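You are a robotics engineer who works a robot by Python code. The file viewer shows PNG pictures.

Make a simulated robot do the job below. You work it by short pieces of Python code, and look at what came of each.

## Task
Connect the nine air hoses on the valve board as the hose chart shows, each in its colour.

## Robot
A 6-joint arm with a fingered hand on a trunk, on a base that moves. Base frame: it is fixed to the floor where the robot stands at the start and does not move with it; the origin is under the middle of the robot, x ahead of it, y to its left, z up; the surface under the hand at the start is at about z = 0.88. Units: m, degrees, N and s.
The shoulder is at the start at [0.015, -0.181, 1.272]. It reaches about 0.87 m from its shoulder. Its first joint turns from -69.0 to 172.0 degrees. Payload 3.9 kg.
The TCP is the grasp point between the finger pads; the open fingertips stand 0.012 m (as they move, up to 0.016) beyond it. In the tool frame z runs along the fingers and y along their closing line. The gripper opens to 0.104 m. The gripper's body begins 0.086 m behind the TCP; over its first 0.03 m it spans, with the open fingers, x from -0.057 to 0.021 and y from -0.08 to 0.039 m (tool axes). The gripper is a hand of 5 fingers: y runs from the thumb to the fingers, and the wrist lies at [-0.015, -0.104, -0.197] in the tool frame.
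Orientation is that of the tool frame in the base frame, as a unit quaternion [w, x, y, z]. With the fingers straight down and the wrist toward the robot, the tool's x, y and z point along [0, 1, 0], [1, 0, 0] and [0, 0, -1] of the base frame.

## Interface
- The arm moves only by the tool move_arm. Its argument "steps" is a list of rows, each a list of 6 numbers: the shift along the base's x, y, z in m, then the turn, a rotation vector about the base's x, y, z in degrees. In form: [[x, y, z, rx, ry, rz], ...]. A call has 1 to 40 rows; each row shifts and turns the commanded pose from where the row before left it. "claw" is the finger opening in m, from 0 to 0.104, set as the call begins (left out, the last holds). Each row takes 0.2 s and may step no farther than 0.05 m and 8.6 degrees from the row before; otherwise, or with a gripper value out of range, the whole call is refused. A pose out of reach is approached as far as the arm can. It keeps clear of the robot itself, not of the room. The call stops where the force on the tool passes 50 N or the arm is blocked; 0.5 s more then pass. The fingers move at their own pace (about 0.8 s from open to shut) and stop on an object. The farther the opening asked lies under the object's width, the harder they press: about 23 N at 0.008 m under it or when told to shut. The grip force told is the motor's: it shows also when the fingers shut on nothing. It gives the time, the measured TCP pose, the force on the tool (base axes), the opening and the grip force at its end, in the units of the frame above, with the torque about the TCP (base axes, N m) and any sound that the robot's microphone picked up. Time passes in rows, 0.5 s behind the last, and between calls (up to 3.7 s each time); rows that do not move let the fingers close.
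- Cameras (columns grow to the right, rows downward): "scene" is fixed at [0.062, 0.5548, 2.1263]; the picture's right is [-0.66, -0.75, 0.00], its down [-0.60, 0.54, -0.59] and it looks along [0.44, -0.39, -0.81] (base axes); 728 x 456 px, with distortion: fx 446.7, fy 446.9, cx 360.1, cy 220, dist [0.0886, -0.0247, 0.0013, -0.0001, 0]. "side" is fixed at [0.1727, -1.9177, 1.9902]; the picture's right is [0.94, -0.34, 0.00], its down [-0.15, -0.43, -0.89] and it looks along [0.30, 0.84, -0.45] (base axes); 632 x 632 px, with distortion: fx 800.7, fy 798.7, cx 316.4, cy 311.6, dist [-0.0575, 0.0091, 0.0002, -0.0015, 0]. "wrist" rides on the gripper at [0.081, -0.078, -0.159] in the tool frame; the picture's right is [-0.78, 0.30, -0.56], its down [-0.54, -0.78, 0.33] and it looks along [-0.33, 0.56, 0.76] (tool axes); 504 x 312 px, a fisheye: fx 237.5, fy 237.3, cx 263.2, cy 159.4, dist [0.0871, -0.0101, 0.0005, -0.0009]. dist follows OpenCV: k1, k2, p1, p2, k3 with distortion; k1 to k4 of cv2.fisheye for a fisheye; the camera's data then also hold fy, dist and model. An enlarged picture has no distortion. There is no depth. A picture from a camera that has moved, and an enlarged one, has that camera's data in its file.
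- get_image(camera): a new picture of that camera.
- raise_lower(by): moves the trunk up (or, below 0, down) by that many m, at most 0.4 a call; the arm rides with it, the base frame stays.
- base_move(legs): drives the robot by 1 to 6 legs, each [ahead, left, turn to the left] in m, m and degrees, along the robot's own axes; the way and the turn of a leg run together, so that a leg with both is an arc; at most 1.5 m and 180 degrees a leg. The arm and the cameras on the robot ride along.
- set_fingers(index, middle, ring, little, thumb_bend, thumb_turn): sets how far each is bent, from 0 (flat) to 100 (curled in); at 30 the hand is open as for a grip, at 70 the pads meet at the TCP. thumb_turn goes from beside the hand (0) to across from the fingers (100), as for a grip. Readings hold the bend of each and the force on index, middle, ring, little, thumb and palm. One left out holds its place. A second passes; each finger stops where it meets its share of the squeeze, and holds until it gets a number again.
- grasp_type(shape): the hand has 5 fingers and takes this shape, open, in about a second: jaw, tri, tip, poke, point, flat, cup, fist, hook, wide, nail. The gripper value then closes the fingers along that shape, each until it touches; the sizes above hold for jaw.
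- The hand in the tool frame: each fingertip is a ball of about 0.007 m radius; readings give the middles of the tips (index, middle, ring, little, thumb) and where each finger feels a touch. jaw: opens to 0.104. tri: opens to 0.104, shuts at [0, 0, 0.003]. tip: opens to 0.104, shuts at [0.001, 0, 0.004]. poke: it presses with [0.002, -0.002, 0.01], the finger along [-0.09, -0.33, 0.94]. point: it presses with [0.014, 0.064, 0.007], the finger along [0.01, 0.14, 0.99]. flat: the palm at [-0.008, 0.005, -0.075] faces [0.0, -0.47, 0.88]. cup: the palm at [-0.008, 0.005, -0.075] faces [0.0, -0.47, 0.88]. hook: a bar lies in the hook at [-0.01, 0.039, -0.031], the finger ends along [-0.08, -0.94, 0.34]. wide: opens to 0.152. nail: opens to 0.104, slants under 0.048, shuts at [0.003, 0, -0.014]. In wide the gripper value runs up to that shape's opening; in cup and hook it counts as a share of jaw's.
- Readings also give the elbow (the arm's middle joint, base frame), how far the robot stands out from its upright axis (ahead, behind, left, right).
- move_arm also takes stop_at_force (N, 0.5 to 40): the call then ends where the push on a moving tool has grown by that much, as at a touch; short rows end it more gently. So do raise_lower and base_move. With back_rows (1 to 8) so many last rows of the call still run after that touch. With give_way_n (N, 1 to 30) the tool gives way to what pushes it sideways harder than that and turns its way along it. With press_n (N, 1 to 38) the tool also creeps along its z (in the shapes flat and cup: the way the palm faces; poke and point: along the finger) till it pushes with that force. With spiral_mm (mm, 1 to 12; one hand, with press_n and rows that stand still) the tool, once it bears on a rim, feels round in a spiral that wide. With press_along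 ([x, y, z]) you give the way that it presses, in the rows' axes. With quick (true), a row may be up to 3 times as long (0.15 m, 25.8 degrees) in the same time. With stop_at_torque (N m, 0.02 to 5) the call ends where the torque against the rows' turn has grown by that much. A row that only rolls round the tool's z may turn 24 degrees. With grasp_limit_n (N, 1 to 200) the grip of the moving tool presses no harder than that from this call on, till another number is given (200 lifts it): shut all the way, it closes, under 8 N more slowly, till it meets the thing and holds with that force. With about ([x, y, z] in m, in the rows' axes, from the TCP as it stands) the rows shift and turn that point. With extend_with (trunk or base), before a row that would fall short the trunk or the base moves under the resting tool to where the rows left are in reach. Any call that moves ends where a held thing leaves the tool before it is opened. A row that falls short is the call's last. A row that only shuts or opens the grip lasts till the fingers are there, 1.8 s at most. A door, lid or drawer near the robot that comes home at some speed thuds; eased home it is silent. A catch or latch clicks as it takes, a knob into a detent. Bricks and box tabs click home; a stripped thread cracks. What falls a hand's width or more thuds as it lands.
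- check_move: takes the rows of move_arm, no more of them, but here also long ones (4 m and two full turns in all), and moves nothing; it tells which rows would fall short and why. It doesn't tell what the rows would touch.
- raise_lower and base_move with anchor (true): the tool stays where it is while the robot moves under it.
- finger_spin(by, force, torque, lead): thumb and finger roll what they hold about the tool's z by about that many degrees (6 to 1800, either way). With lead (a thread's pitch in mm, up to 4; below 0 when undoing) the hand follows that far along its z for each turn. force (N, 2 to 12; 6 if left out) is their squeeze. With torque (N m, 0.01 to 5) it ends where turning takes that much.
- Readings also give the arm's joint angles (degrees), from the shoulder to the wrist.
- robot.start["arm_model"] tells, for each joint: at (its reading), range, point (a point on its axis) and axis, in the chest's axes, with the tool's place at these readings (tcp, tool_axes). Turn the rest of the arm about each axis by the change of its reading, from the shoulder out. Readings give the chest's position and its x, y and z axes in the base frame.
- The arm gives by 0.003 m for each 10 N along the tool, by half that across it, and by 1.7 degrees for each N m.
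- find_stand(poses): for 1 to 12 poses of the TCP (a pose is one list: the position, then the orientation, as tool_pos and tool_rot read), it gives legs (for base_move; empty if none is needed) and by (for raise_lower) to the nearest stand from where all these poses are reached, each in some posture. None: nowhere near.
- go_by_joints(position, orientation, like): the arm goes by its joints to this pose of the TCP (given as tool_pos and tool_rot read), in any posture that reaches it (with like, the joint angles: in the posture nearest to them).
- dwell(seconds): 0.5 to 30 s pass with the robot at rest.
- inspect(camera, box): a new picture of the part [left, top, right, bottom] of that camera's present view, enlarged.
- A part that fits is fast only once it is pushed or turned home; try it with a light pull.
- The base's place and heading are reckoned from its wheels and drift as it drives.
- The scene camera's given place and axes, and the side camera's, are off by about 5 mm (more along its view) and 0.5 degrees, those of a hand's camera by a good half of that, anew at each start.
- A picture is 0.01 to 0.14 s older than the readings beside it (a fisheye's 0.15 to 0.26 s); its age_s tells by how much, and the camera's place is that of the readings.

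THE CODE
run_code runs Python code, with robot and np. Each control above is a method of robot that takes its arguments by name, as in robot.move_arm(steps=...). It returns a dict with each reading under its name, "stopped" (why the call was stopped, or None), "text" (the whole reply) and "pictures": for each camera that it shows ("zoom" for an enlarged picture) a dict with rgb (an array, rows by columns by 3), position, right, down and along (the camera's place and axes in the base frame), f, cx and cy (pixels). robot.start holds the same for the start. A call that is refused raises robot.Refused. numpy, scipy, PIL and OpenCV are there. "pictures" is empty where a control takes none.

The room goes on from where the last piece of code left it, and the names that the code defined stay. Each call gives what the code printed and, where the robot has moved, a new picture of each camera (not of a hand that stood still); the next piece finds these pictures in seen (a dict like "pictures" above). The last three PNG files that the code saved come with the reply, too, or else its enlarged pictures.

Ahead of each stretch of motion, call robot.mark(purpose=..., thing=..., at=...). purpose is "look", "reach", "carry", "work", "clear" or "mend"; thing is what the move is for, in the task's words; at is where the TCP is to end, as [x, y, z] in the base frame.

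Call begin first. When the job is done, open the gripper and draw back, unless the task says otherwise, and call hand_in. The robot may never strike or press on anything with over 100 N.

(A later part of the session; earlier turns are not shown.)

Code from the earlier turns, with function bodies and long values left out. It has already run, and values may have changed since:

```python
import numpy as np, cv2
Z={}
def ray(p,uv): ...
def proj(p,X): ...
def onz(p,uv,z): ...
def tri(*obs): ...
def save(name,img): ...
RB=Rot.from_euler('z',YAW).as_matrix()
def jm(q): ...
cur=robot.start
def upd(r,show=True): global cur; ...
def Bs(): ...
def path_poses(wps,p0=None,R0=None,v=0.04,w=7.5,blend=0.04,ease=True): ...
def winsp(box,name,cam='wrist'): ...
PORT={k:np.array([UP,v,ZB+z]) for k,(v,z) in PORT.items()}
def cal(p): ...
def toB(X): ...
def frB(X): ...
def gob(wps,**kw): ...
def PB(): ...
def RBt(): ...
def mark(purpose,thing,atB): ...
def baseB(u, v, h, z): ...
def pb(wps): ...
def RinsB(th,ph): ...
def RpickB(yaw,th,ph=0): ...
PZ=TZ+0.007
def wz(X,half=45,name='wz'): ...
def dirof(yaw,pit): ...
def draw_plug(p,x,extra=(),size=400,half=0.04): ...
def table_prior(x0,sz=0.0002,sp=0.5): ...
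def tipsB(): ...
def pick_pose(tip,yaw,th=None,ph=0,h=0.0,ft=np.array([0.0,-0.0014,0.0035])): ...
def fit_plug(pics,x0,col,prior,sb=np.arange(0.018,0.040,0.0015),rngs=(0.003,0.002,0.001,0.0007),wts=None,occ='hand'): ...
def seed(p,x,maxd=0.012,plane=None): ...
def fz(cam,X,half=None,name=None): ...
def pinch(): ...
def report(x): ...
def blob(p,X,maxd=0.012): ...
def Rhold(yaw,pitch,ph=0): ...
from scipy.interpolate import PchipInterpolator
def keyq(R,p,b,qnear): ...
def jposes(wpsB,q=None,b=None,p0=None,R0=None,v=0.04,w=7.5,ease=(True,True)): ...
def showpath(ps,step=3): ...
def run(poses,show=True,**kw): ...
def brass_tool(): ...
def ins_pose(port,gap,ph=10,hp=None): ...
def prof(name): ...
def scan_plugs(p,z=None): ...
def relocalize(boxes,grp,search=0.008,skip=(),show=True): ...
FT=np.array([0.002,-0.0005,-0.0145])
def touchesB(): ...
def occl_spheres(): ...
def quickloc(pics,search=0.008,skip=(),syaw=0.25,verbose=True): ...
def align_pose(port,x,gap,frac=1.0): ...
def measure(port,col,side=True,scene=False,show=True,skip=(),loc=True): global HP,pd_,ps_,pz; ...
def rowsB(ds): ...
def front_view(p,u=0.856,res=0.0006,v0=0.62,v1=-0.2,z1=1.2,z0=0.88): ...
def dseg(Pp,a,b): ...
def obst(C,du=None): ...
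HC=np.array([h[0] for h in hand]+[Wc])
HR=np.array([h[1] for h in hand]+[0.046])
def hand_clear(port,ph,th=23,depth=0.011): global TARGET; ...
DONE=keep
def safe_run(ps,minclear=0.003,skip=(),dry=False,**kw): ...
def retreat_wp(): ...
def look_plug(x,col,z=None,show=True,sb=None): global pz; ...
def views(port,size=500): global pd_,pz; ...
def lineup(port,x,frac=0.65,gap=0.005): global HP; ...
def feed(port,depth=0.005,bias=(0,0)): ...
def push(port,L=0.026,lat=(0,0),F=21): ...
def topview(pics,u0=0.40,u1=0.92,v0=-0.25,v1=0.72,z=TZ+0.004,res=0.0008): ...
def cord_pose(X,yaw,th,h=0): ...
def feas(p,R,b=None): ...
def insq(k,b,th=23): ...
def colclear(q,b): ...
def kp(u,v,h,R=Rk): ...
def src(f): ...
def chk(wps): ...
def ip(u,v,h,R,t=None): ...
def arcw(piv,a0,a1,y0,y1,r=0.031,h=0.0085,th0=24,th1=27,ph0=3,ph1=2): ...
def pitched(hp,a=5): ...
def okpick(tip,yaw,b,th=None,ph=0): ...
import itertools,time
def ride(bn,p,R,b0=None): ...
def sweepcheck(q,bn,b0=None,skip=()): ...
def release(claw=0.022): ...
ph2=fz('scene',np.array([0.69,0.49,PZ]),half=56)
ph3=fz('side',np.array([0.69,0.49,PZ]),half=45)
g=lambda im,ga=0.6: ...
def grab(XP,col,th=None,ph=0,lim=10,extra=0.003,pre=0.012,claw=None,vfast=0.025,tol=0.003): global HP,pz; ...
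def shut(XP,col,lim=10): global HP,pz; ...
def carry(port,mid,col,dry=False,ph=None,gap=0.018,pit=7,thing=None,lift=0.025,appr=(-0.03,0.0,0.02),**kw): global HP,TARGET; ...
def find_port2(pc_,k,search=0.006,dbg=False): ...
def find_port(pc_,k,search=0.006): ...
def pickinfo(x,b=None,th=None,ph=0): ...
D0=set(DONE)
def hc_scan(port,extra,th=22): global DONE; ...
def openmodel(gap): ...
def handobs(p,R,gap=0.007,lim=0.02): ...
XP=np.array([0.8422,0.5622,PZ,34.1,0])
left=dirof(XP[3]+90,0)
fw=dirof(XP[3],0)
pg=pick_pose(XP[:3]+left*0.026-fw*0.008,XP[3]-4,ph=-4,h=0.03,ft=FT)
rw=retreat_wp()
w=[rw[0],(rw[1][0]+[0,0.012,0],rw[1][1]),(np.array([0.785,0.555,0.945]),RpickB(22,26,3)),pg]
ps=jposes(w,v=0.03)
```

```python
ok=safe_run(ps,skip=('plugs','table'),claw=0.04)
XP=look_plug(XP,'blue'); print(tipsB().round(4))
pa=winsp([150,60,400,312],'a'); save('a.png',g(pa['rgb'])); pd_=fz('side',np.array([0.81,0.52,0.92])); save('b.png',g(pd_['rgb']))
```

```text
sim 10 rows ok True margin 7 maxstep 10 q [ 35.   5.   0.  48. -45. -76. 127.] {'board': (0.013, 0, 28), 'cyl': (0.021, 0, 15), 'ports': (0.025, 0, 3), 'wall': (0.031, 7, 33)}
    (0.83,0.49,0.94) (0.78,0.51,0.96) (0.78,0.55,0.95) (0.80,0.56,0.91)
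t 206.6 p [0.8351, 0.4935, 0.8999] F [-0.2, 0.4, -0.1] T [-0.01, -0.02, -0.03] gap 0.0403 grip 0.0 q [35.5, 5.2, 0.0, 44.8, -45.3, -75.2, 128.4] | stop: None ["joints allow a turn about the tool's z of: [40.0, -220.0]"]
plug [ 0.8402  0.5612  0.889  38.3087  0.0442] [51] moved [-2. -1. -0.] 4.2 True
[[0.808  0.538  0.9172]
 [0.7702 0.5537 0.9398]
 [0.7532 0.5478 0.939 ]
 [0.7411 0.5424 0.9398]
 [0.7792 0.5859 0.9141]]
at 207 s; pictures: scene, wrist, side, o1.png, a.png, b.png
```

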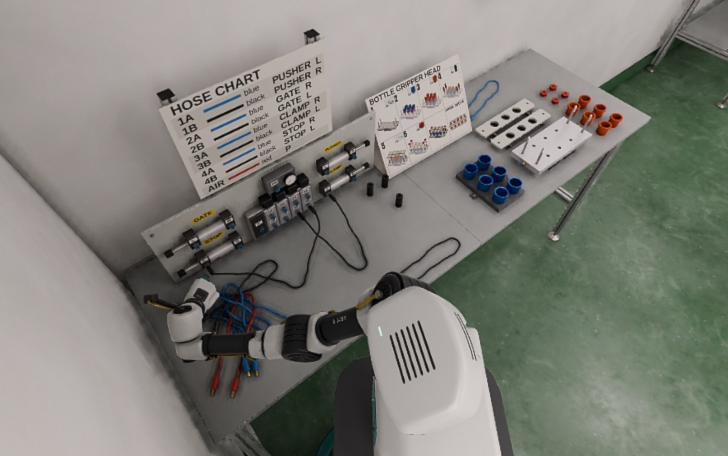

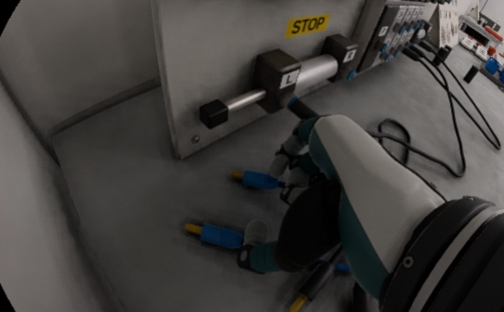

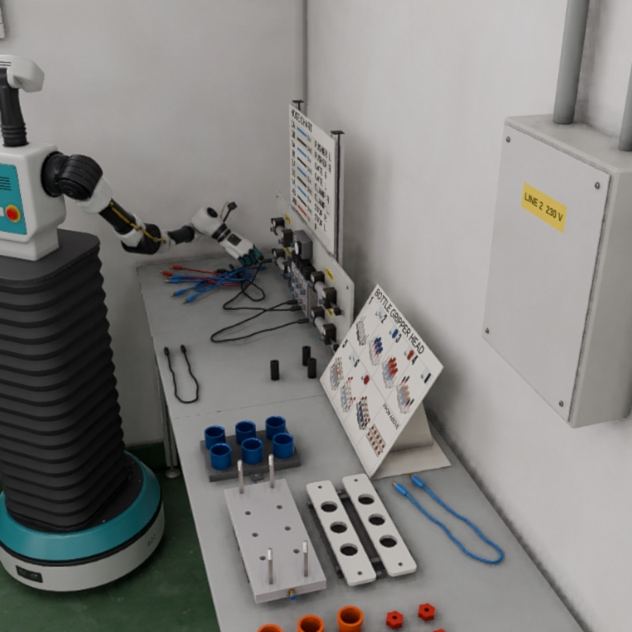

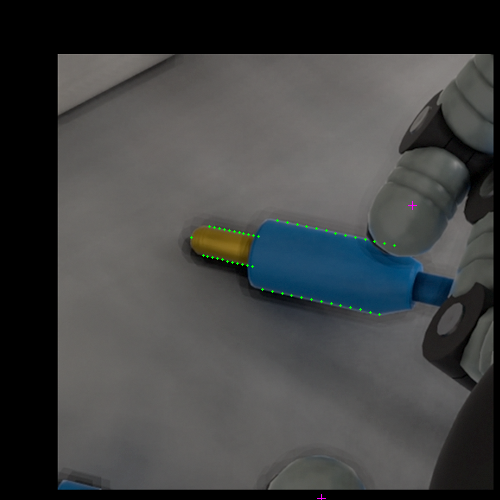

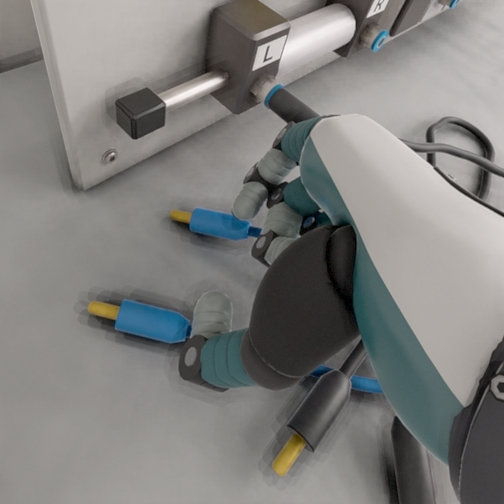

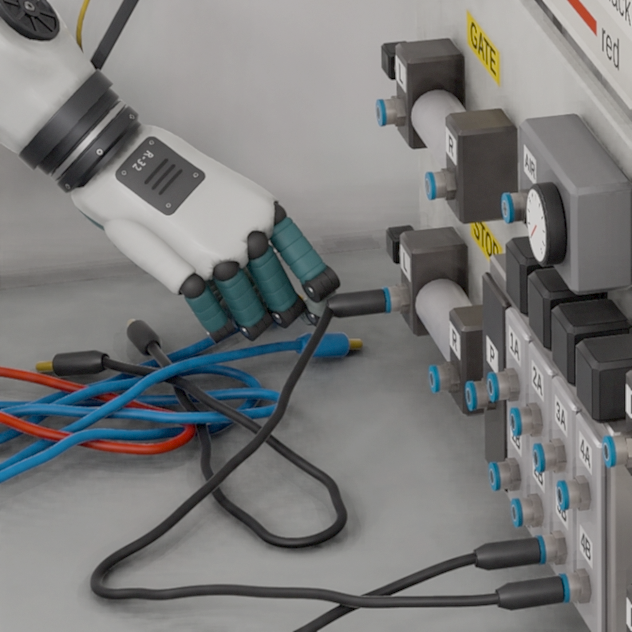

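```python
XP[3]=36; left=dirof(XP[3]+90,0); fw=dirof(XP[3],0)
pa_=pick_pose(XP[:3]+left*0.010,XP[3]-5,th=26,ph=-4,h=0.014,ft=FT); pb_=pick_pose(XP[:3]+left*0.007,XP[3]-5,th=26,ph=-3,h=0.004,ft=FT); pc_=pick_pose(XP[:3]+left*0.007,XP[3]-5,th=26,ph=-3,h=-0.002,ft=FT)
print([handobs(*p_,gap=0.033) for p_ in (pa_,pb_,pc_)])
a=path_poses(pb([pa_]),v=0.012,ease=False); b=path_poses(pb([pb_,pc_]),p0=a[-1][0],R0=a[-1][1],v=0.005,blend=0.002,ease=False)
run(a+b,stop_at_force=3,claw=0.033)
print((PB()-pc_[0])*1000,tipsB()[[0,4]],touchesB(),cur['finger forces'])
pz=wz(XP[:3]-0.022*fw); save('o1.png',draw_plug(cal(pz),XP,tipsB()[[0,4]],size=500,half=0.05))
```

```text
[{'ports': (13, 17), 'plugs': (4, 17)}, {'ports': (15, 17), 'plugs': (0, 16)}, {'ports': (17, 16), 'plugs': (2, 16)}]
t 208.5 p [0.8445, 0.4815, 0.886] F [-0.8, 0.9, 1.6] T [-0.06, 0.01, -0.01] gap 0.032 grip 0.0 q [36.7, 7.0, 0.0, 40.7, -43.1, -72.8, 127.8] | stop: stopped in row 5: the force on the tool changed by as much as was asked; the commanded pose now lies on the row's line, as far along as the tool got ['touch: [[-0.0028, 0.0225, -0.0078], -, -, -, -]', "joints allow a turn about the tool's z of: [30.0, -200.0]", "stopped in row 5: the force on the tool changed by as much as was asked; the commanded pose now lies on the row's line, as far along as the tool got"]
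[-1.2335  2.2112 15.369 ] [[0.8173 0.5313 0.9031]
 [0.7922 0.5709 0.9011]] [array([0.8157, 0.5303, 0.8956]), None, None, None, None] [2.4, 0.0, 0.0, 0.0, 0.0, 0.0]
at 209 s; pictures: scene, wrist, side, o1.png
```

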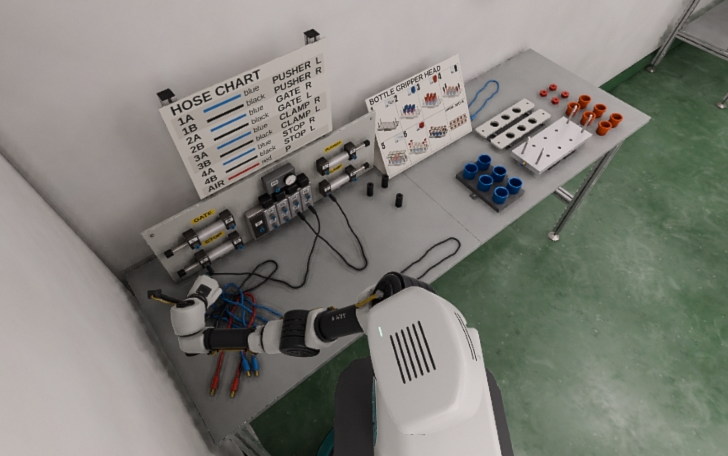

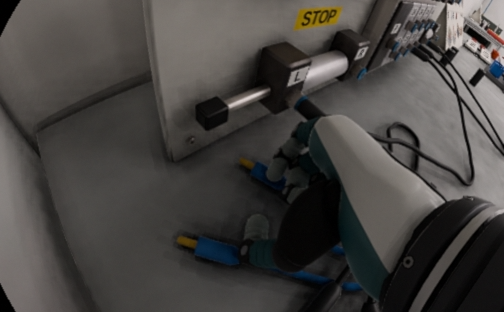

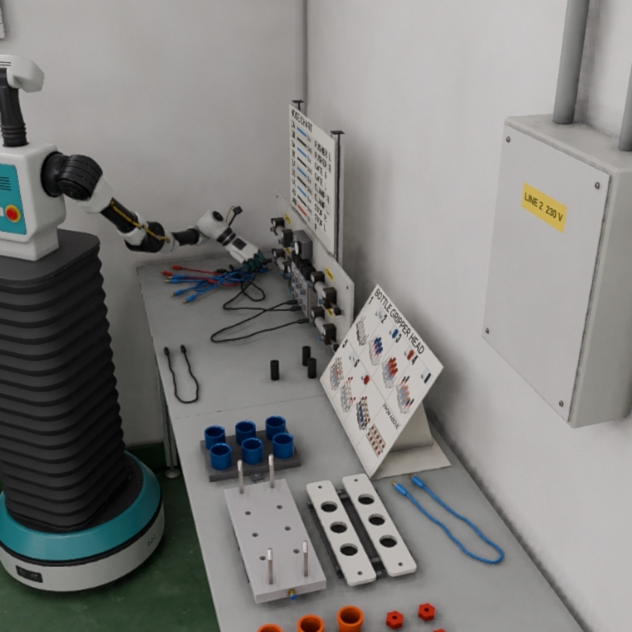

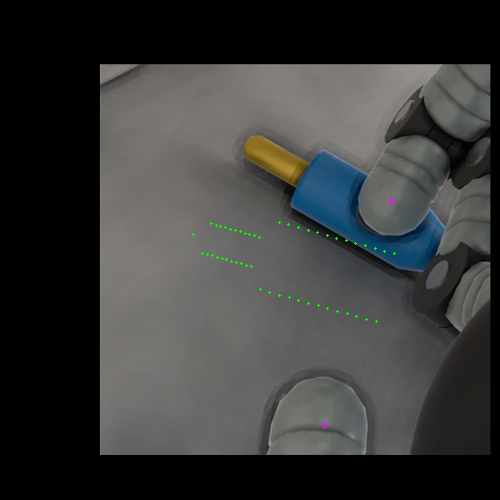

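```python
x0=np.array([0.847,0.541,PZ,22,0]); x0,okk=seed(cal(pz),x0,plane=[0,0,1]); XP,n=fit_plug([cal(pz)],x0,'blue',table_prior(x0)); print(XP,n)
d=dirof(120,0)
mark('mend','blue hose plug: draw it clear of the STOP L plug',PB()+d*0.024)
upd(robot.move_arm(steps=rowsB([d*0.004+[0,0,-0.0003]]+[d*0.005]*4),stop_at_force=6))
print(tipsB()[[0,4]],touchesB(),cur['finger forces'])
x0=XP.copy(); x0[:3]+=d*0.015; x0[3]=32; XP=look_plug(x0,'blue')
```

```text
[ 0.8512  0.5383  0.889  20.039   0.0658] [47]
t 209.9 p [0.8331, 0.5034, 0.8854] F [0.6, 0.1, 0.0] T [0.01, 0.01, 0.03] gap 0.033 grip 0.0 q [37.8, 4.7, 0.0, 39.0, -45.1, -73.6, 129.5] | stop: None ["joints allow a turn about the tool's z of: [30.0, -210.0]"]
[[0.8047 0.5516 0.9013]
 [0.7791 0.5918 0.9005]] [] [0.1, 0.0, 0.1, 0.0, 0.0, 0.0]
plug [ 0.8462  0.545   0.8889 25.6465  0.116 ] [35] moved [ 2.5 -6.2 -0. ] -6.4 True
at 210 s; pictures: scene, wrist, side, o1.png
```

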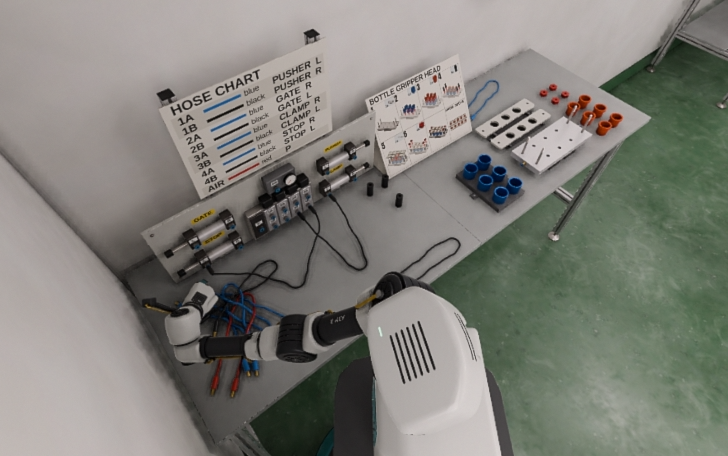

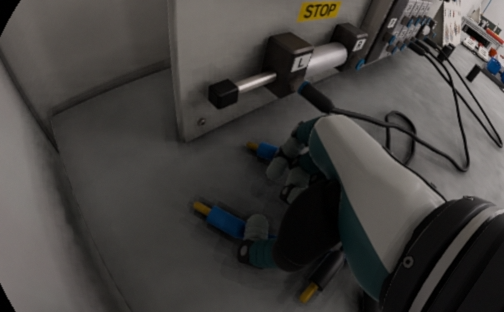

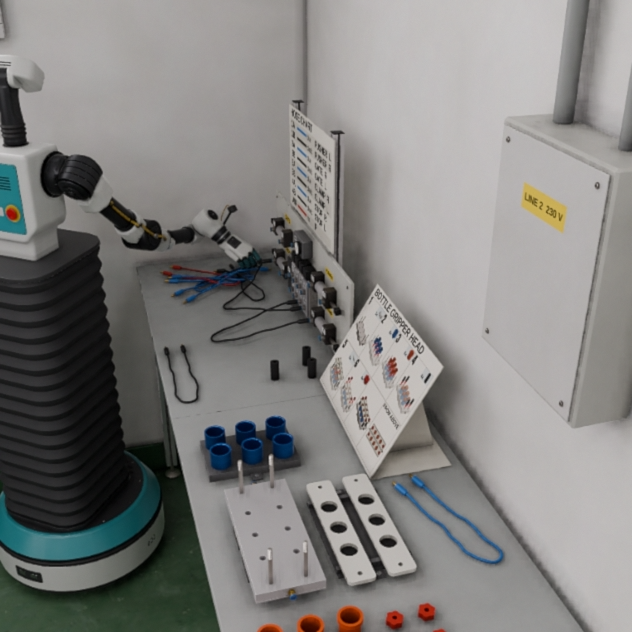

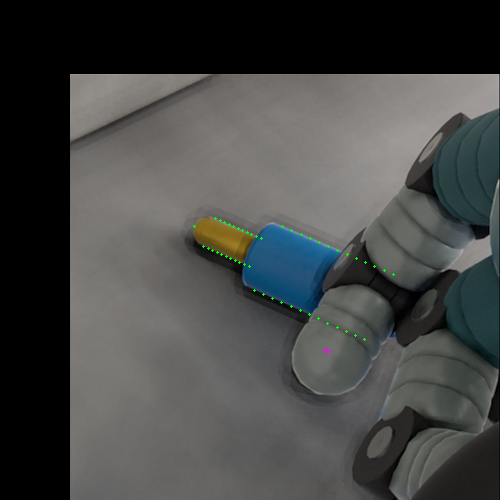

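```python
pd4=fz('side',np.array([0.76,0.505,0.895]),half=26)
def crop(p,X,half,size=700,ga=0.6):
    "enlarged crop round X; returns image and a map from crop px to picture px"
    c=proj(p,X); s=half*p['f']/((X-p['position'])@p['along'])*2/size
    M=np.array([[s,0,c[0]-s*size/2],[0,s,c[1]-s*size/2]])
    im=cv2.warpAffine(g(p['rgb'],ga),M,(size,size),flags=cv2.INTER_CUBIC|cv2.WARP_INVERSE_MAP)
    return im,(lambda uv:M@np.r_[uv,1.]),(lambda X:(proj(p,X)-M[:,2])/s)
Xc=np.array([0.76,0.505,0.895])
ims=[crop(cal(p_),Xc,0.06,600) for p_ in (ph3,ph2,pd4)]
save('a.png',np.hstack([i[0] for i in ims]))
print(Z['heap1'].get('loc'))
```

```text
None
at 210 s; pictures: a.png
```

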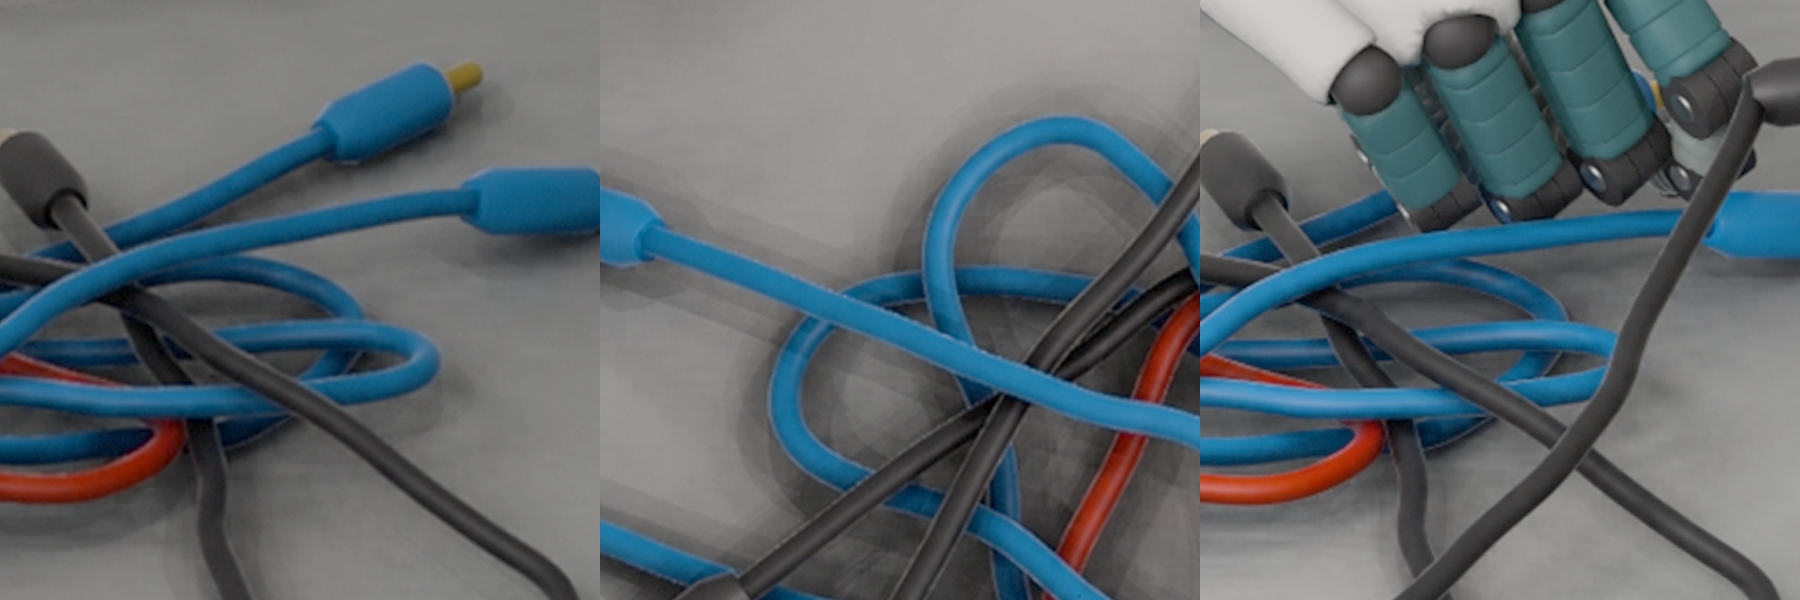

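```python
def tri_curve(pA,uvA,pB,uvB):
    "points of curve A (picture px) matched against polyline B"
    uvB=np.array(uvB,float); t=np.linspace(0,len(uvB)-1,400); fB=PchipInterpolator(np.arange(len(uvB)),uvB)(t); out=[]
    rB=np.array([ray(pB,u) for u in fB]) if not isinstance(ray(pB,fB[0]),tuple) else np.array([ray(pB,u)[1] for u in fB])
    for u in uvA:
        rA=ray(pA,u); rA=rA[1] if isinstance(rA,tuple) else rA
        n_=np.cross(rA,rB); e=np.abs(n_@(pB['position']-pA['position']))/np.linalg.norm(n_,axis=1); i=e.argmin()
        X,err=tri((pA,u),(pB,fB[i])); out.append(np.r_[X,err])
    return np.array(out)
sA=[(470,203),(400,206),(300,222),(200,242),(130,262),(70,292),(10,338)]
sB=[(50,240),(150,278),(250,315),(350,353),(450,393),(520,415),(600,428)]
A1c=tri_curve(cal(ph3),[ims[0][1](u) for u in sA],cal(ph2),[ims[1][1](u) for u in sB]); print(A1c.round(4))
K2c=tri_curve(cal(ph3),[ims[0][1](u) for u in [(0,265),(60,275),(150,310),(230,365),(300,405),(400,470)]],cal(ph2),[ims[1][1](u) for u in [(310,590),(365,480),(420,385),(480,310),(540,235),(600,160)]]); print(K2c.round(4))
# present cord: side rays at the old heights
for u,X in zip([(510,222),(400,232),(300,238),(200,250),(130,265),(70,288)],A1c): print(onz(cal(pd4),ims[2][1](u),X[2]).round(4))
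```

```text
[[0.8022 0.5382 0.8965 0.0003]
 [0.7864 0.5308 0.9011 0.    ]
 [0.7634 0.5186 0.9056 0.    ]
 [0.7407 0.5065 0.9093 0.    ]
 [0.7249 0.4979 0.9106 0.0001]
 [0.711  0.4892 0.9095 0.    ]
 [0.6964 0.4766 0.9069 0.    ]]
[[0.7041 0.5288 0.8992 0.    ]
 [0.7134 0.5132 0.9026 0.    ]
 [0.7267 0.4889 0.9038 0.    ]
 [0.7379 0.4655 0.9006 0.    ]
 [0.7471 0.4428 0.9008 0.    ]
 [0.7626 0.4413 0.8827 0.0043]]
[0.8081 0.527  0.8965]
[0.7836 0.5181 0.9011]
[0.7618 0.5109 0.9056]
[0.7399 0.5026 0.9093]
[0.7245 0.4964 0.9106]
[0.7114 0.4911 0.9095]
at 210 s; pictures: none, as the robot has not moved
```

```python
Xa=np.array([0.764,0.5116,0.9052]); Rc=RpickB(22,12,0)
def cp(X,R,h=0): return np.array(X)+[0,0,h]-R@FT,R
w=[(PB()+[-0.006,0,0.024],RBt()),cp(Xa+[0,0.004,0],Rc,0.028)]
ps=jposes(w,v=0.025); print([handobs(toB(p),RB.T@R,gap=0.026,lim=0.012) for p,R in ps], handobs(*cp(Xa,Rc),gap=0.024))
print(chk([cp(Xa,Rc)]))
mark('reach','top blue hose, by its cord',cp(Xa,Rc)[0])
ok=safe_run(ps,skip=('table',),claw=0.022)
pz=wz(Xa,half=50); pd4=fz('side',Xa,half=26)
ims=[crop(cal(p_),Xa,0.05,600) for p_ in (pz,pd4)]
for im,_,f in ims:
    for X in (Xa,)+tuple(tipsB()[[0,4]]): cv2.drawMarker(im,tuple(int(x) for x in f(X)),(255,0,255),cv2.MARKER_CROSS,9,1)
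save('a.png',np.hstack([i[0] for i in ims]))
```

```text
[{}, {}, {}, {}, {}] {}
every row is in reach
  sim 5 rows ok True margin 18 maxstep 7 q [ 36.   8.   0.  55. -31. -97. 117.] {'cyl': (0.049, 0, 17), 'ports': (0.048, 0, 17), 'wall': (0.026, 1, 33), 'plugs': (0.021, 3, 18)}
    (0.79,0.57,0.92) (0.77,0.52,0.92)
t 211.6 p [0.7988, 0.4472, 0.916] F [0.1, -0.4, 0.5] T [0.01, 0.03, 0.02] gap 0.0218 grip 0.0 q [35.9, 8.4, 0.0, 54.3, -31.1, -96.8, 117.3] | stop: None ["joints allow a turn about the tool's z of: [40.0, -220.0]"]
at 212 s; pictures: scene, wrist, side, a.png
```

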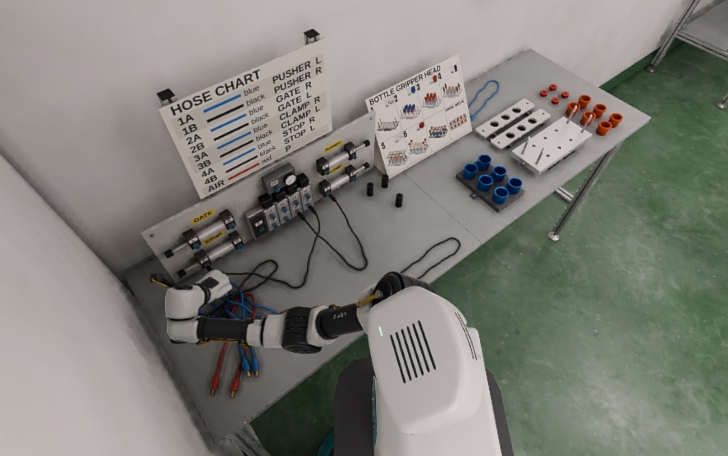

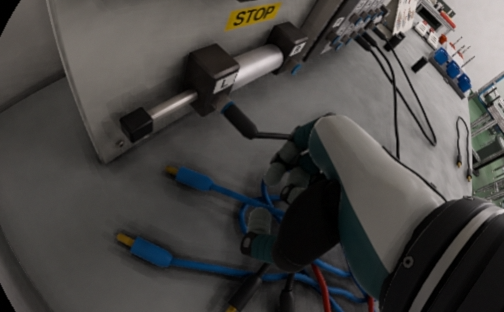

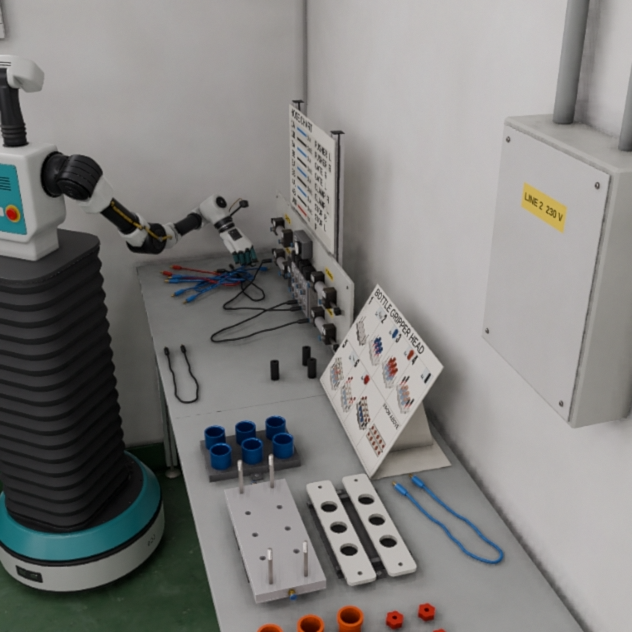

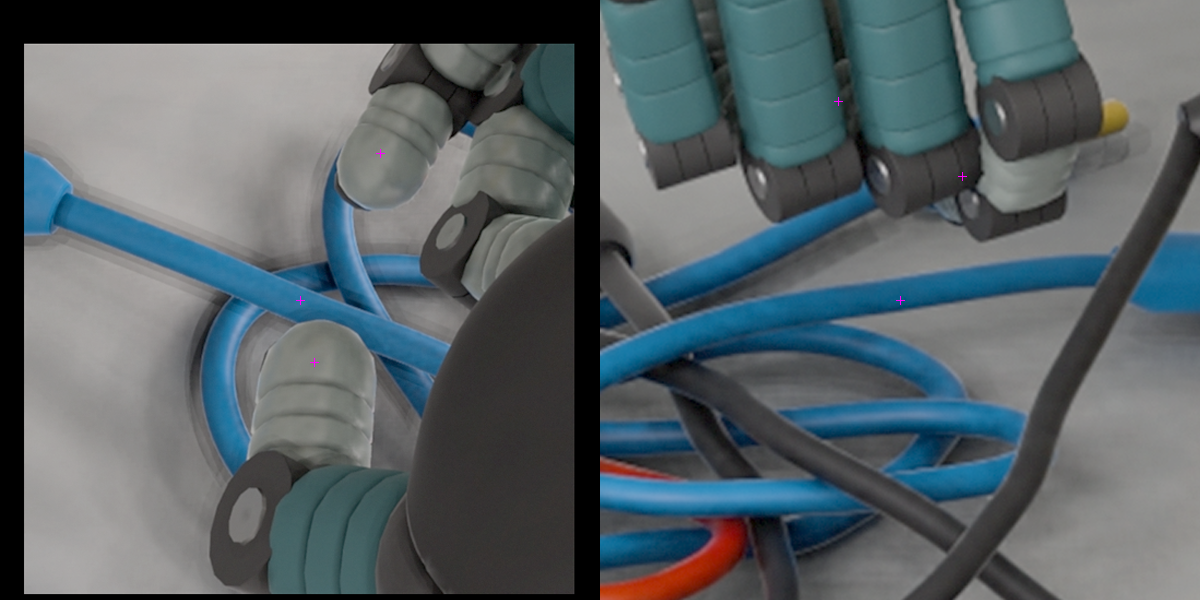

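```python
gob([cp(Xa+[0,0.0005,0],Rc,0.0)],v=0.012,stop_at_force=3)
print(tipsB()[[0,4]].round(4),(PB()-cp(Xa,Rc)[0])*1000)
upd(robot.move_arm(steps=[[0]*6],claw=0.0,grasp_limit_n=7.5)); print(touchesB(),cur['finger forces'],tipsB()[[0,4]].round(4))
def twoviews(X,half=0.05,marks=(),size=600,name='a.png',sh=26):
    global pz,pd4,ims
    pz=wz(X,half=50); pd4=fz('side',X,half=sh)
    ims=[crop(cal(p_),X,half,size) for p_ in (pz,pd4)]
    for im,_,f in ims:
        for Y in marks: cv2.drawMarker(im,tuple(int(x) for x in f(Y)),(255,0,255),cv2.MARKER_CROSS,9,1)
    save(name,np.hstack([i[0] for i in ims]))
twoviews(Xa)
```

```text
t 213.1 p [0.7966, 0.4446, 0.8886] F [0.1, 0.4, 0.8] T [-0.01, -0.01, -0.01] gap 0.0214 grip 0.0 q [34.9, 8.1, 0.0, 50.5, -31.4, -92.6, 120.3] | stop: None ["joints allow a turn about the tool's z of: [30.0, -220.0]"]
[[0.7721 0.495  0.9039]
 [0.7567 0.5284 0.9062]] [-0.5138  0.1347  0.4769]
t 214.7 p [0.7965, 0.4448, 0.8886] F [0.0, 0.6, 0.8] T [-0.01, 0.01, 0.0] gap 0.0005 grip 7.4 q [34.9, 8.1, 0.0, 50.5, -31.4, -92.6, 120.3] | stop: None ['mean force: [-0.25, 0.08, 0.1]', "joints allow a turn about the tool's z of: [30.0, -220.0]"]
[] [0.1, 0.0, 0.0, 0.0, 0.0, 0.0] [[0.7683 0.5077 0.9048]
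 [0.7602 0.5227 0.9067]]
at 215 s; pictures: scene, wrist, side, a.png
```

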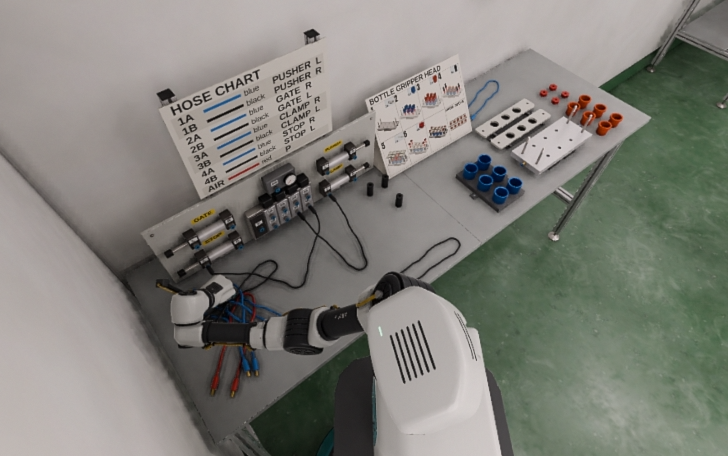

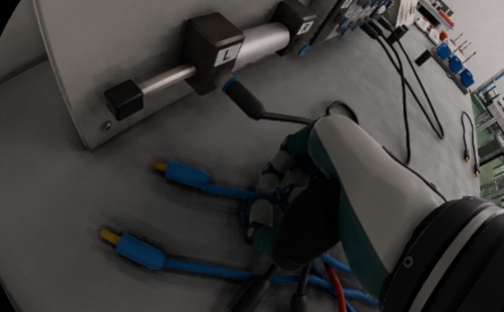

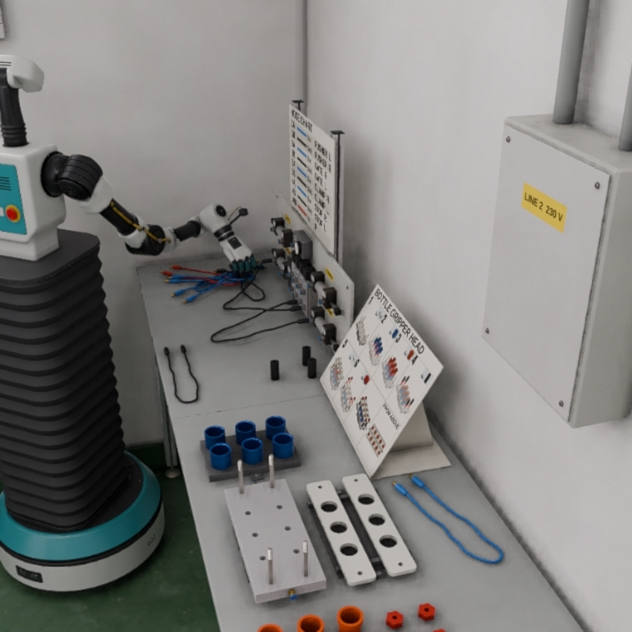

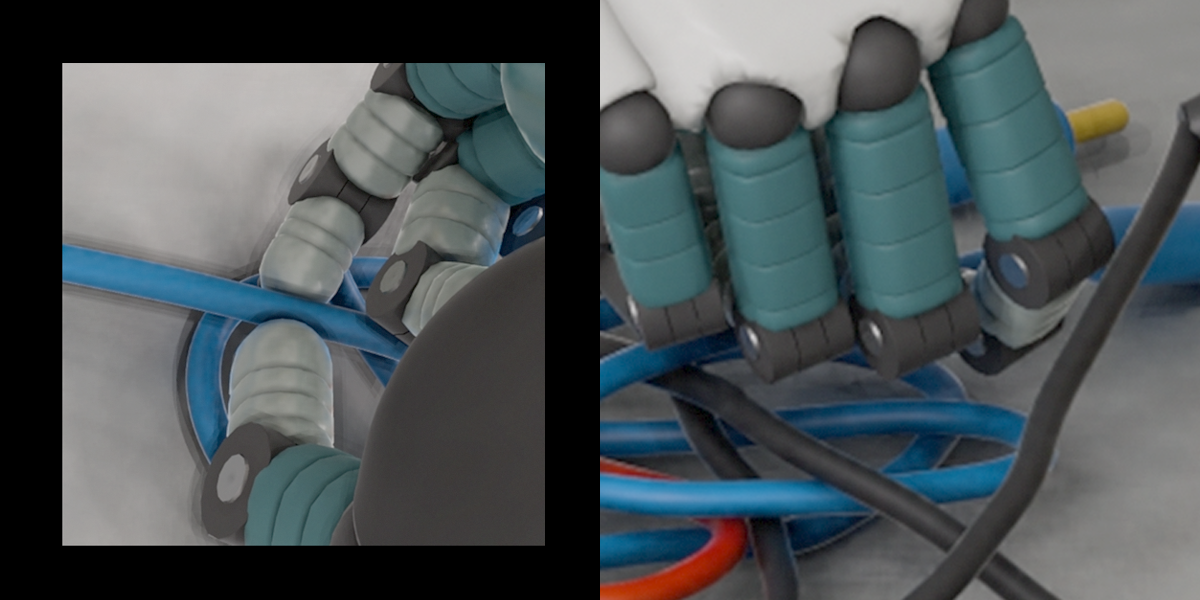

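```python
for X in [(0.745,0.505,0.96),(0.68,0.47,1.02),(0.60,0.40,1.01),(0.55,0.30,1.0),(0.52,0.2,1.0),(0.52,0.1,1.0),(0.52,0.0,1.0),(0.52,-0.1,1.0),(0.52,0.0,1.15),(0.52,0.05,1.3)]:
    o=[]
    for yaw in range(0,181,15):
        q=feas(*cp(X,RpickB(yaw,25)))
        if q is not None and colclear(q,Bs())>-0.04 and jm(q)>3: o.append((yaw,round(jm(q))))
    print(X,o)
```

```text
(0.745, 0.505, 0.96) [(0, 9), (15, 16), (30, 23), (45, 31), (60, 38), (75, 45), (90, 44), (105, 45), (120, 48), (135, 55), (150, 47), (165, 34), (180, 22)]
(0.68, 0.47, 1.02) [(30, 10), (45, 17), (60, 23), (75, 23), (90, 21), (105, 23), (120, 26), (135, 30), (150, 38), (165, 47), (180, 28)]
(0.6, 0.4, 1.01) [(30, 9), (45, 16), (60, 10), (75, 7)]
(0.55, 0.3, 1.0) [(30, 6)]
(0.52, 0.2, 1.0) []
(0.52, 0.1, 1.0) []
(0.52, 0.0, 1.0) []
(0.52, -0.1, 1.0) []
(0.52, 0.0, 1.15) []
(0.52, 0.05, 1.3) []
at 215 s; pictures: none, as the robot has not moved
```

```python
def bestR(X,b,yaws=range(-15,181,15),ths=(10,28,45),phs=(-15,0,15)):
    best=None
    for yaw in yaws:
        for th in ths:
            for ph in phs:
                q=feas(*cp(X,RpickB(yaw,th,ph)),b)
                if q is None or colclear(q,b)<-0.035: continue
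                s=min(jm(q),q[3]-15)
                if best is None or s>best[0]: best=(round(s),yaw,th,ph)
    return best
t0=time.time()
for st in [(0.11,0.355,53),(0.04,0.36,52),(0.04,0.33,40)]:
    b=baseB(*st,1.346); print(st)
    for u in (0.68,0.60,0.52):
        print('  ',u,[bestR((u,v,1.0),b,yaws=range(0,181,30),ths=(15,40),phs=(-15,10)) for v in (0.3,0.2,0.1,0.0,-0.1,-0.2)])
print(time.time()-t0)
print([a['range'] for a in robot.start['arm_model']['joints']] if 'joints' in robot.start['arm_model'] else robot.start['arm_model'])
for st in [(0.04,0.36,52),(0.06,0.36,55),(0.08,0.36,48),(0.08,0.34,50),(0.11,0.355,53),(0.11,0.355,44)]:
    b=baseB(*st,1.346); o={}
    for k,ph in (('STOP R',15),('STOP R',5),('4A',25),('4A',10),('2B',-4),('GATE L',15),('3A',-4),('1B',-3)):
        R_=RinsB(22,ph); q=feas(PORT[k]+[0.002,0,0]-R_@FT,R_,b); q2=feas(PORT[k]+[-0.05,0,0]-R_@FT,R_,b); o[k,ph]=(None if q is None else round(q[3]),None if q2 is None else round(jm(q2)))
    print(st,o)
```

```text
(0.11, 0.355, 53)
   0.68 [(25, 30, 40, -15), (24, 180, 40, 10), (13, 180, 40, 10), (3, 120, 40, -15), None, None]
   0.6 [(20, 30, 40, -15), (7, 30, 40, -15), None, None, None, None]
   0.52 [(8, 60, 40, -15), (7, 30, 40, -15), None, None, None, None]
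(0.04, 0.36, 52)
   0.68 [(37, 150, 40, 10), (29, 150, 40, 10), (6, 120, 40, -15), (-10, 150, 15, 10), None, None]
   0.6 [(26, 30, 40, -15), (26, 180, 40, 10), (16, 180, 40, 10), None, None, None]
   0.52 [(19, 30, 40, -15), (9, 30, 40, -15), None, None, None, None]
(0.04, 0.33, 40)
   0.68 [(55, 150, 15, -15), (50, 120, 40, 10), (45, 150, 15, 10), (34, 150, 15, 10), (19, 120, 15, 10), (2, 90, 15, -15)]
   0.6 [(42, 180, 15, -15), (41, 150, 40, 10), (33, 150, 40, 10), (15, 150, 40, 10), (17, 180, 15, 10), None]
   0.52 [(36, 150, 40, 10), (25, 180, 40, -15), (16, 180, 40, -15), None, (12, 150, 40, 10), (3, 90, 40, -15)]
3.7333481311798096
{'at': [15.66, 130.98, 0.0, 98.29, 127.83, -62.27, 7.03], 'range': [[-66.0, 170.0], [-23.0, 147.0], [0.0, 0.0], [2.0, 144.0], [-164.0, 164.0], [-115.0, 115.0], [-172.0, 172.0]], 'point': [[0.0401, -0.1068, 0.0015], [0.0401, -0.1765, 0.0017], [0.0225, -0.2512, 0.0647], [0.0102, -0.4255, 0.2197], [0.104, -0.4371, 0.2567], [0.3116, -0.4758, 0.2979], [0.3455, -0.4761, 0.2547]], 'axis': [[-0.0001, -1.0, 0.0038], [-0.9629, -0.001, -0.2699], [0.0, 0.0, 0.0], [-0.2037, 0.6585, 0.7245], [0.9784, 0.1094, 0.1756], [0.0962, -0.992, 0.0822], [0.6174, -0.0053, -0.7866]], 'slides': [False, False, False, False, False, False, False], 'tcp': [0.4199, -0.4621, 0.1027], 'tool_axes': [[0.0001, 1.0, -0.0067], [0.9998, 0.0, 0.0196], [0.0196, -0.0067, -0.9998]]}
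(0.04, 0.36, 52) {('STOP R', 15): (22, 24), ('STOP R', 5): (None, 25), ('4A', 25): (62, None), ('4A', 10): (59, None), ('2B', -4): (32, 24), ('GATE L', 15): (None, 15), ('3A', -4): (49, 18), ('1B', -3): (27, 23)}
(0.06, 0.36, 55) {('STOP R', 15): (45, 19), ('STOP R', 5): (32, 18), ('4A', 25): (None, None), ('4A', 10): (73, None), ('2B', -4): (50, 19), ('GATE L', 15): (36, 8), ('3A', -4): (63, 18), ('1B', -3): (46, 17)}
(0.08, 0.36, 48) {('STOP R', 15): (44, 19), ('STOP R', 5): (31, 19), ('4A', 25): (77, None), ('4A', 10): (72, None), ('2B', -4): (50, 18), ('GATE L', 15): (33, 10), ('3A', -4): (63, 13), ('1B', -3): (46, 18)}
(0.08, 0.34, 50) {('STOP R', 15): (43, 19), ('STOP R', 5): (29, 19), ('4A', 25): (79, None), ('4A', 10): (75, None), ('2B', -4): (51, 17), ('GATE L', 15): (30, 10), ('3A', -4): (64, 11), ('1B', -3): (47, 16)}
(0.11, 0.355, 53) {('STOP R', 15): (63, 13), ('STOP R', 5): (54, 11), ('4A', 25): (None, None), ('4A', 10): (None, None), ('2B', -4): (68, 12), ('GATE L', 15): (55, 2), ('3A', -4): (81, 12), ('1B', -3): (65, 10)}
(0.11, 0.355, 44) {('STOP R', 15): (51, 18), ('STOP R', 5): (40, 17), ('4A', 25): (84, None), ('4A', 10): (79, 19), ('2B', -4): (57, 16), ('GATE L', 15): (40, 8), ('3A', -4): (69, 10), ('1B', -3): (54, 16)}
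at 215 s; pictures: none, as the robot has not moved
```

```python
w=[cp((0.752,0.508,0.95),RpickB(24,18)),cp((0.69,0.475,1.01),RpickB(38,28)),cp((0.62,0.41,1.01),RpickB(45,32,-5))]
ps=jposes(w,v=0.03); mark('carry','blue hose: draw it out of the heap',w[-1][0])
ok=safe_run(ps,skip=('table',))
def heapview(X=(0.64,0.45,0.89),sc=85,sd=60):
    global hs,hd
    hs=fz('scene',np.array(X),half=sc); hd=fz('side',np.array(X),half=sd); save('a.png',g(hs['rgb'],0.7)); save('b.png',g(hd['rgb'],0.7))
heapview()
```

```text
sim 10 rows ok True margin 18 maxstep 10 q [-11.   6.   0. 124. -40. -88. 102.] {'ports': (0.055, 0, 17), 'wall': (0.052, 0, 33), 'plugs': (0.025, 0, 17)}
    (0.76,0.51,0.90) (0.73,0.50,0.97) (0.67,0.46,1.00) (0.63,0.41,1.00)
t 218.1 p [0.648, 0.3579, 0.9929] F [0.7, 0.5, 1.0] T [0.02, -0.03, 0.03] gap 0.0003 grip 6.7 q [-11.2, 4.3, 0.0, 123.0, -42.5, -87.3, 101.9] | stop: None ["joints allow a turn about the tool's z of: [30.0, -80.0]"]
at 218 s; pictures: scene, wrist, side, a.png, b.png
```

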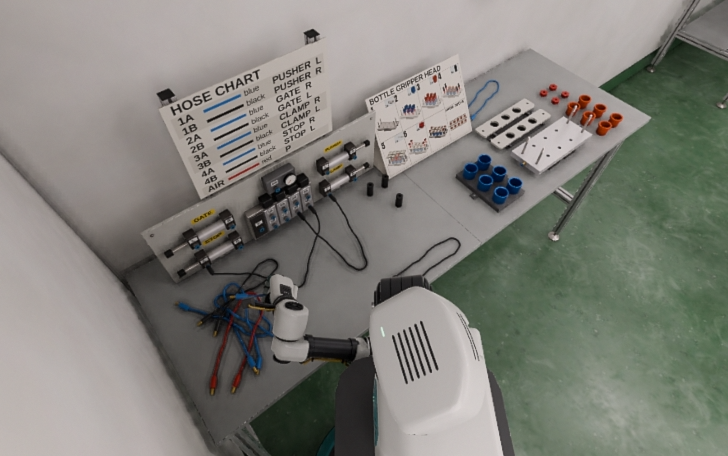

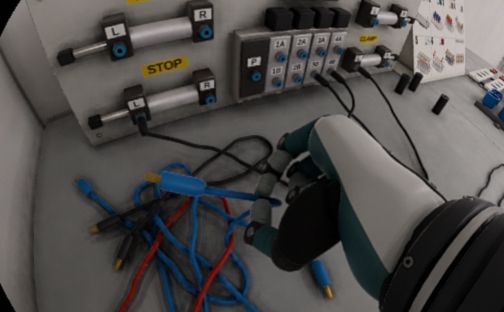

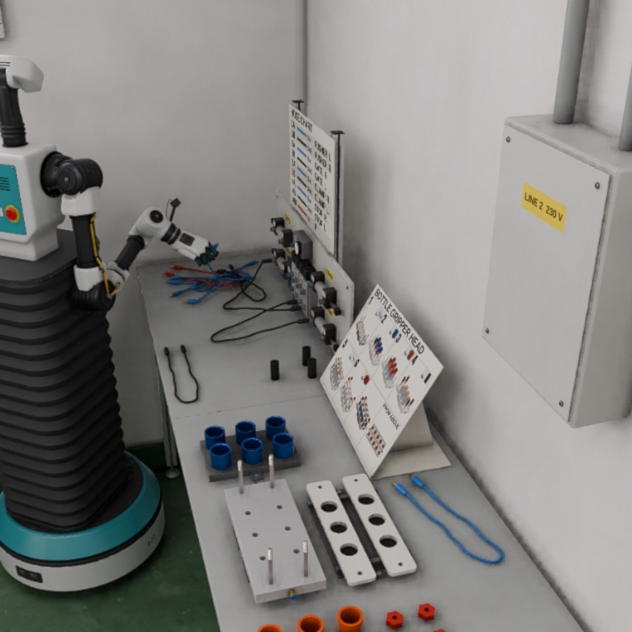

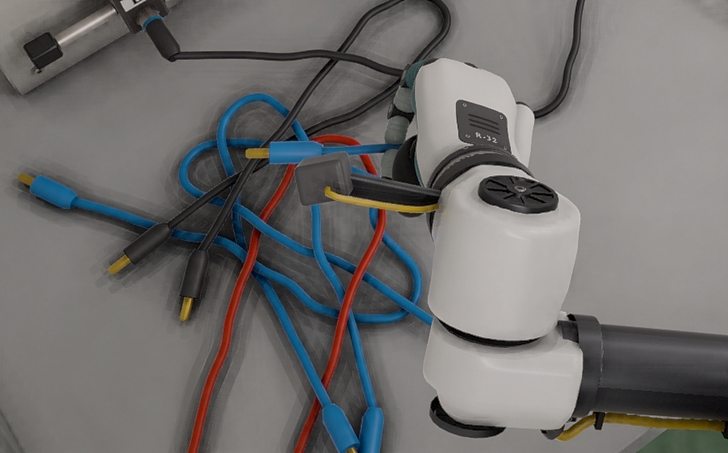

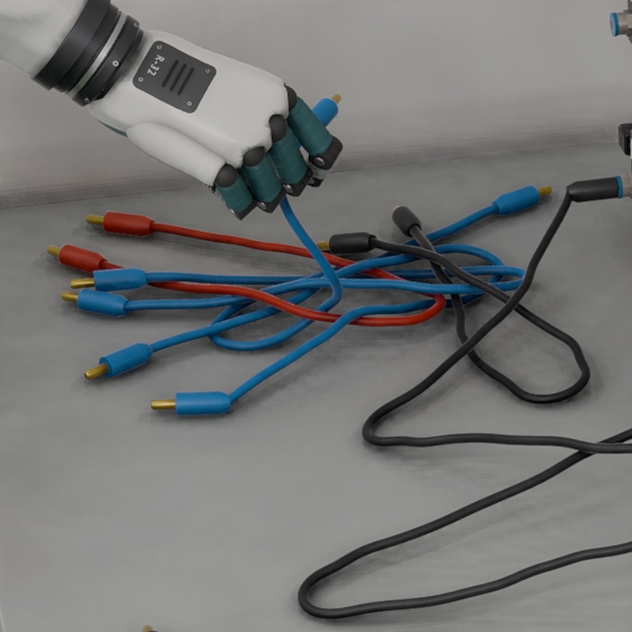

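```python
w=[cp((0.595,0.29,0.985),RpickB(34,38,-12))]
ps=jposes(w,v=0.025); mark('carry','blue hose: draw it out of the heap',w[-1][0])
ok=safe_run(ps,skip=('table',)); heapview()
```

```text
sim 7 rows ok True margin 18 maxstep 6 q [-35.  18.   0. 126. -46. -84. 132.] {}
    (0.62,0.40,0.99) (0.61,0.34,0.98) (0.60,0.29,0.97)
t 220.2 p [0.6172, 0.2397, 0.9718] F [-0.1, 1.4, -0.2] T [-0.05, -0.01, 0.01] gap 0.0003 grip 7.6 q [-34.6, 17.0, 0.0, 126.2, -46.3, -84.8, 130.2] | stop: None ["joints allow a turn about the tool's z of: [40.0, -70.0]"]
at 220 s; pictures: scene, wrist, side, a.png, b.png
```

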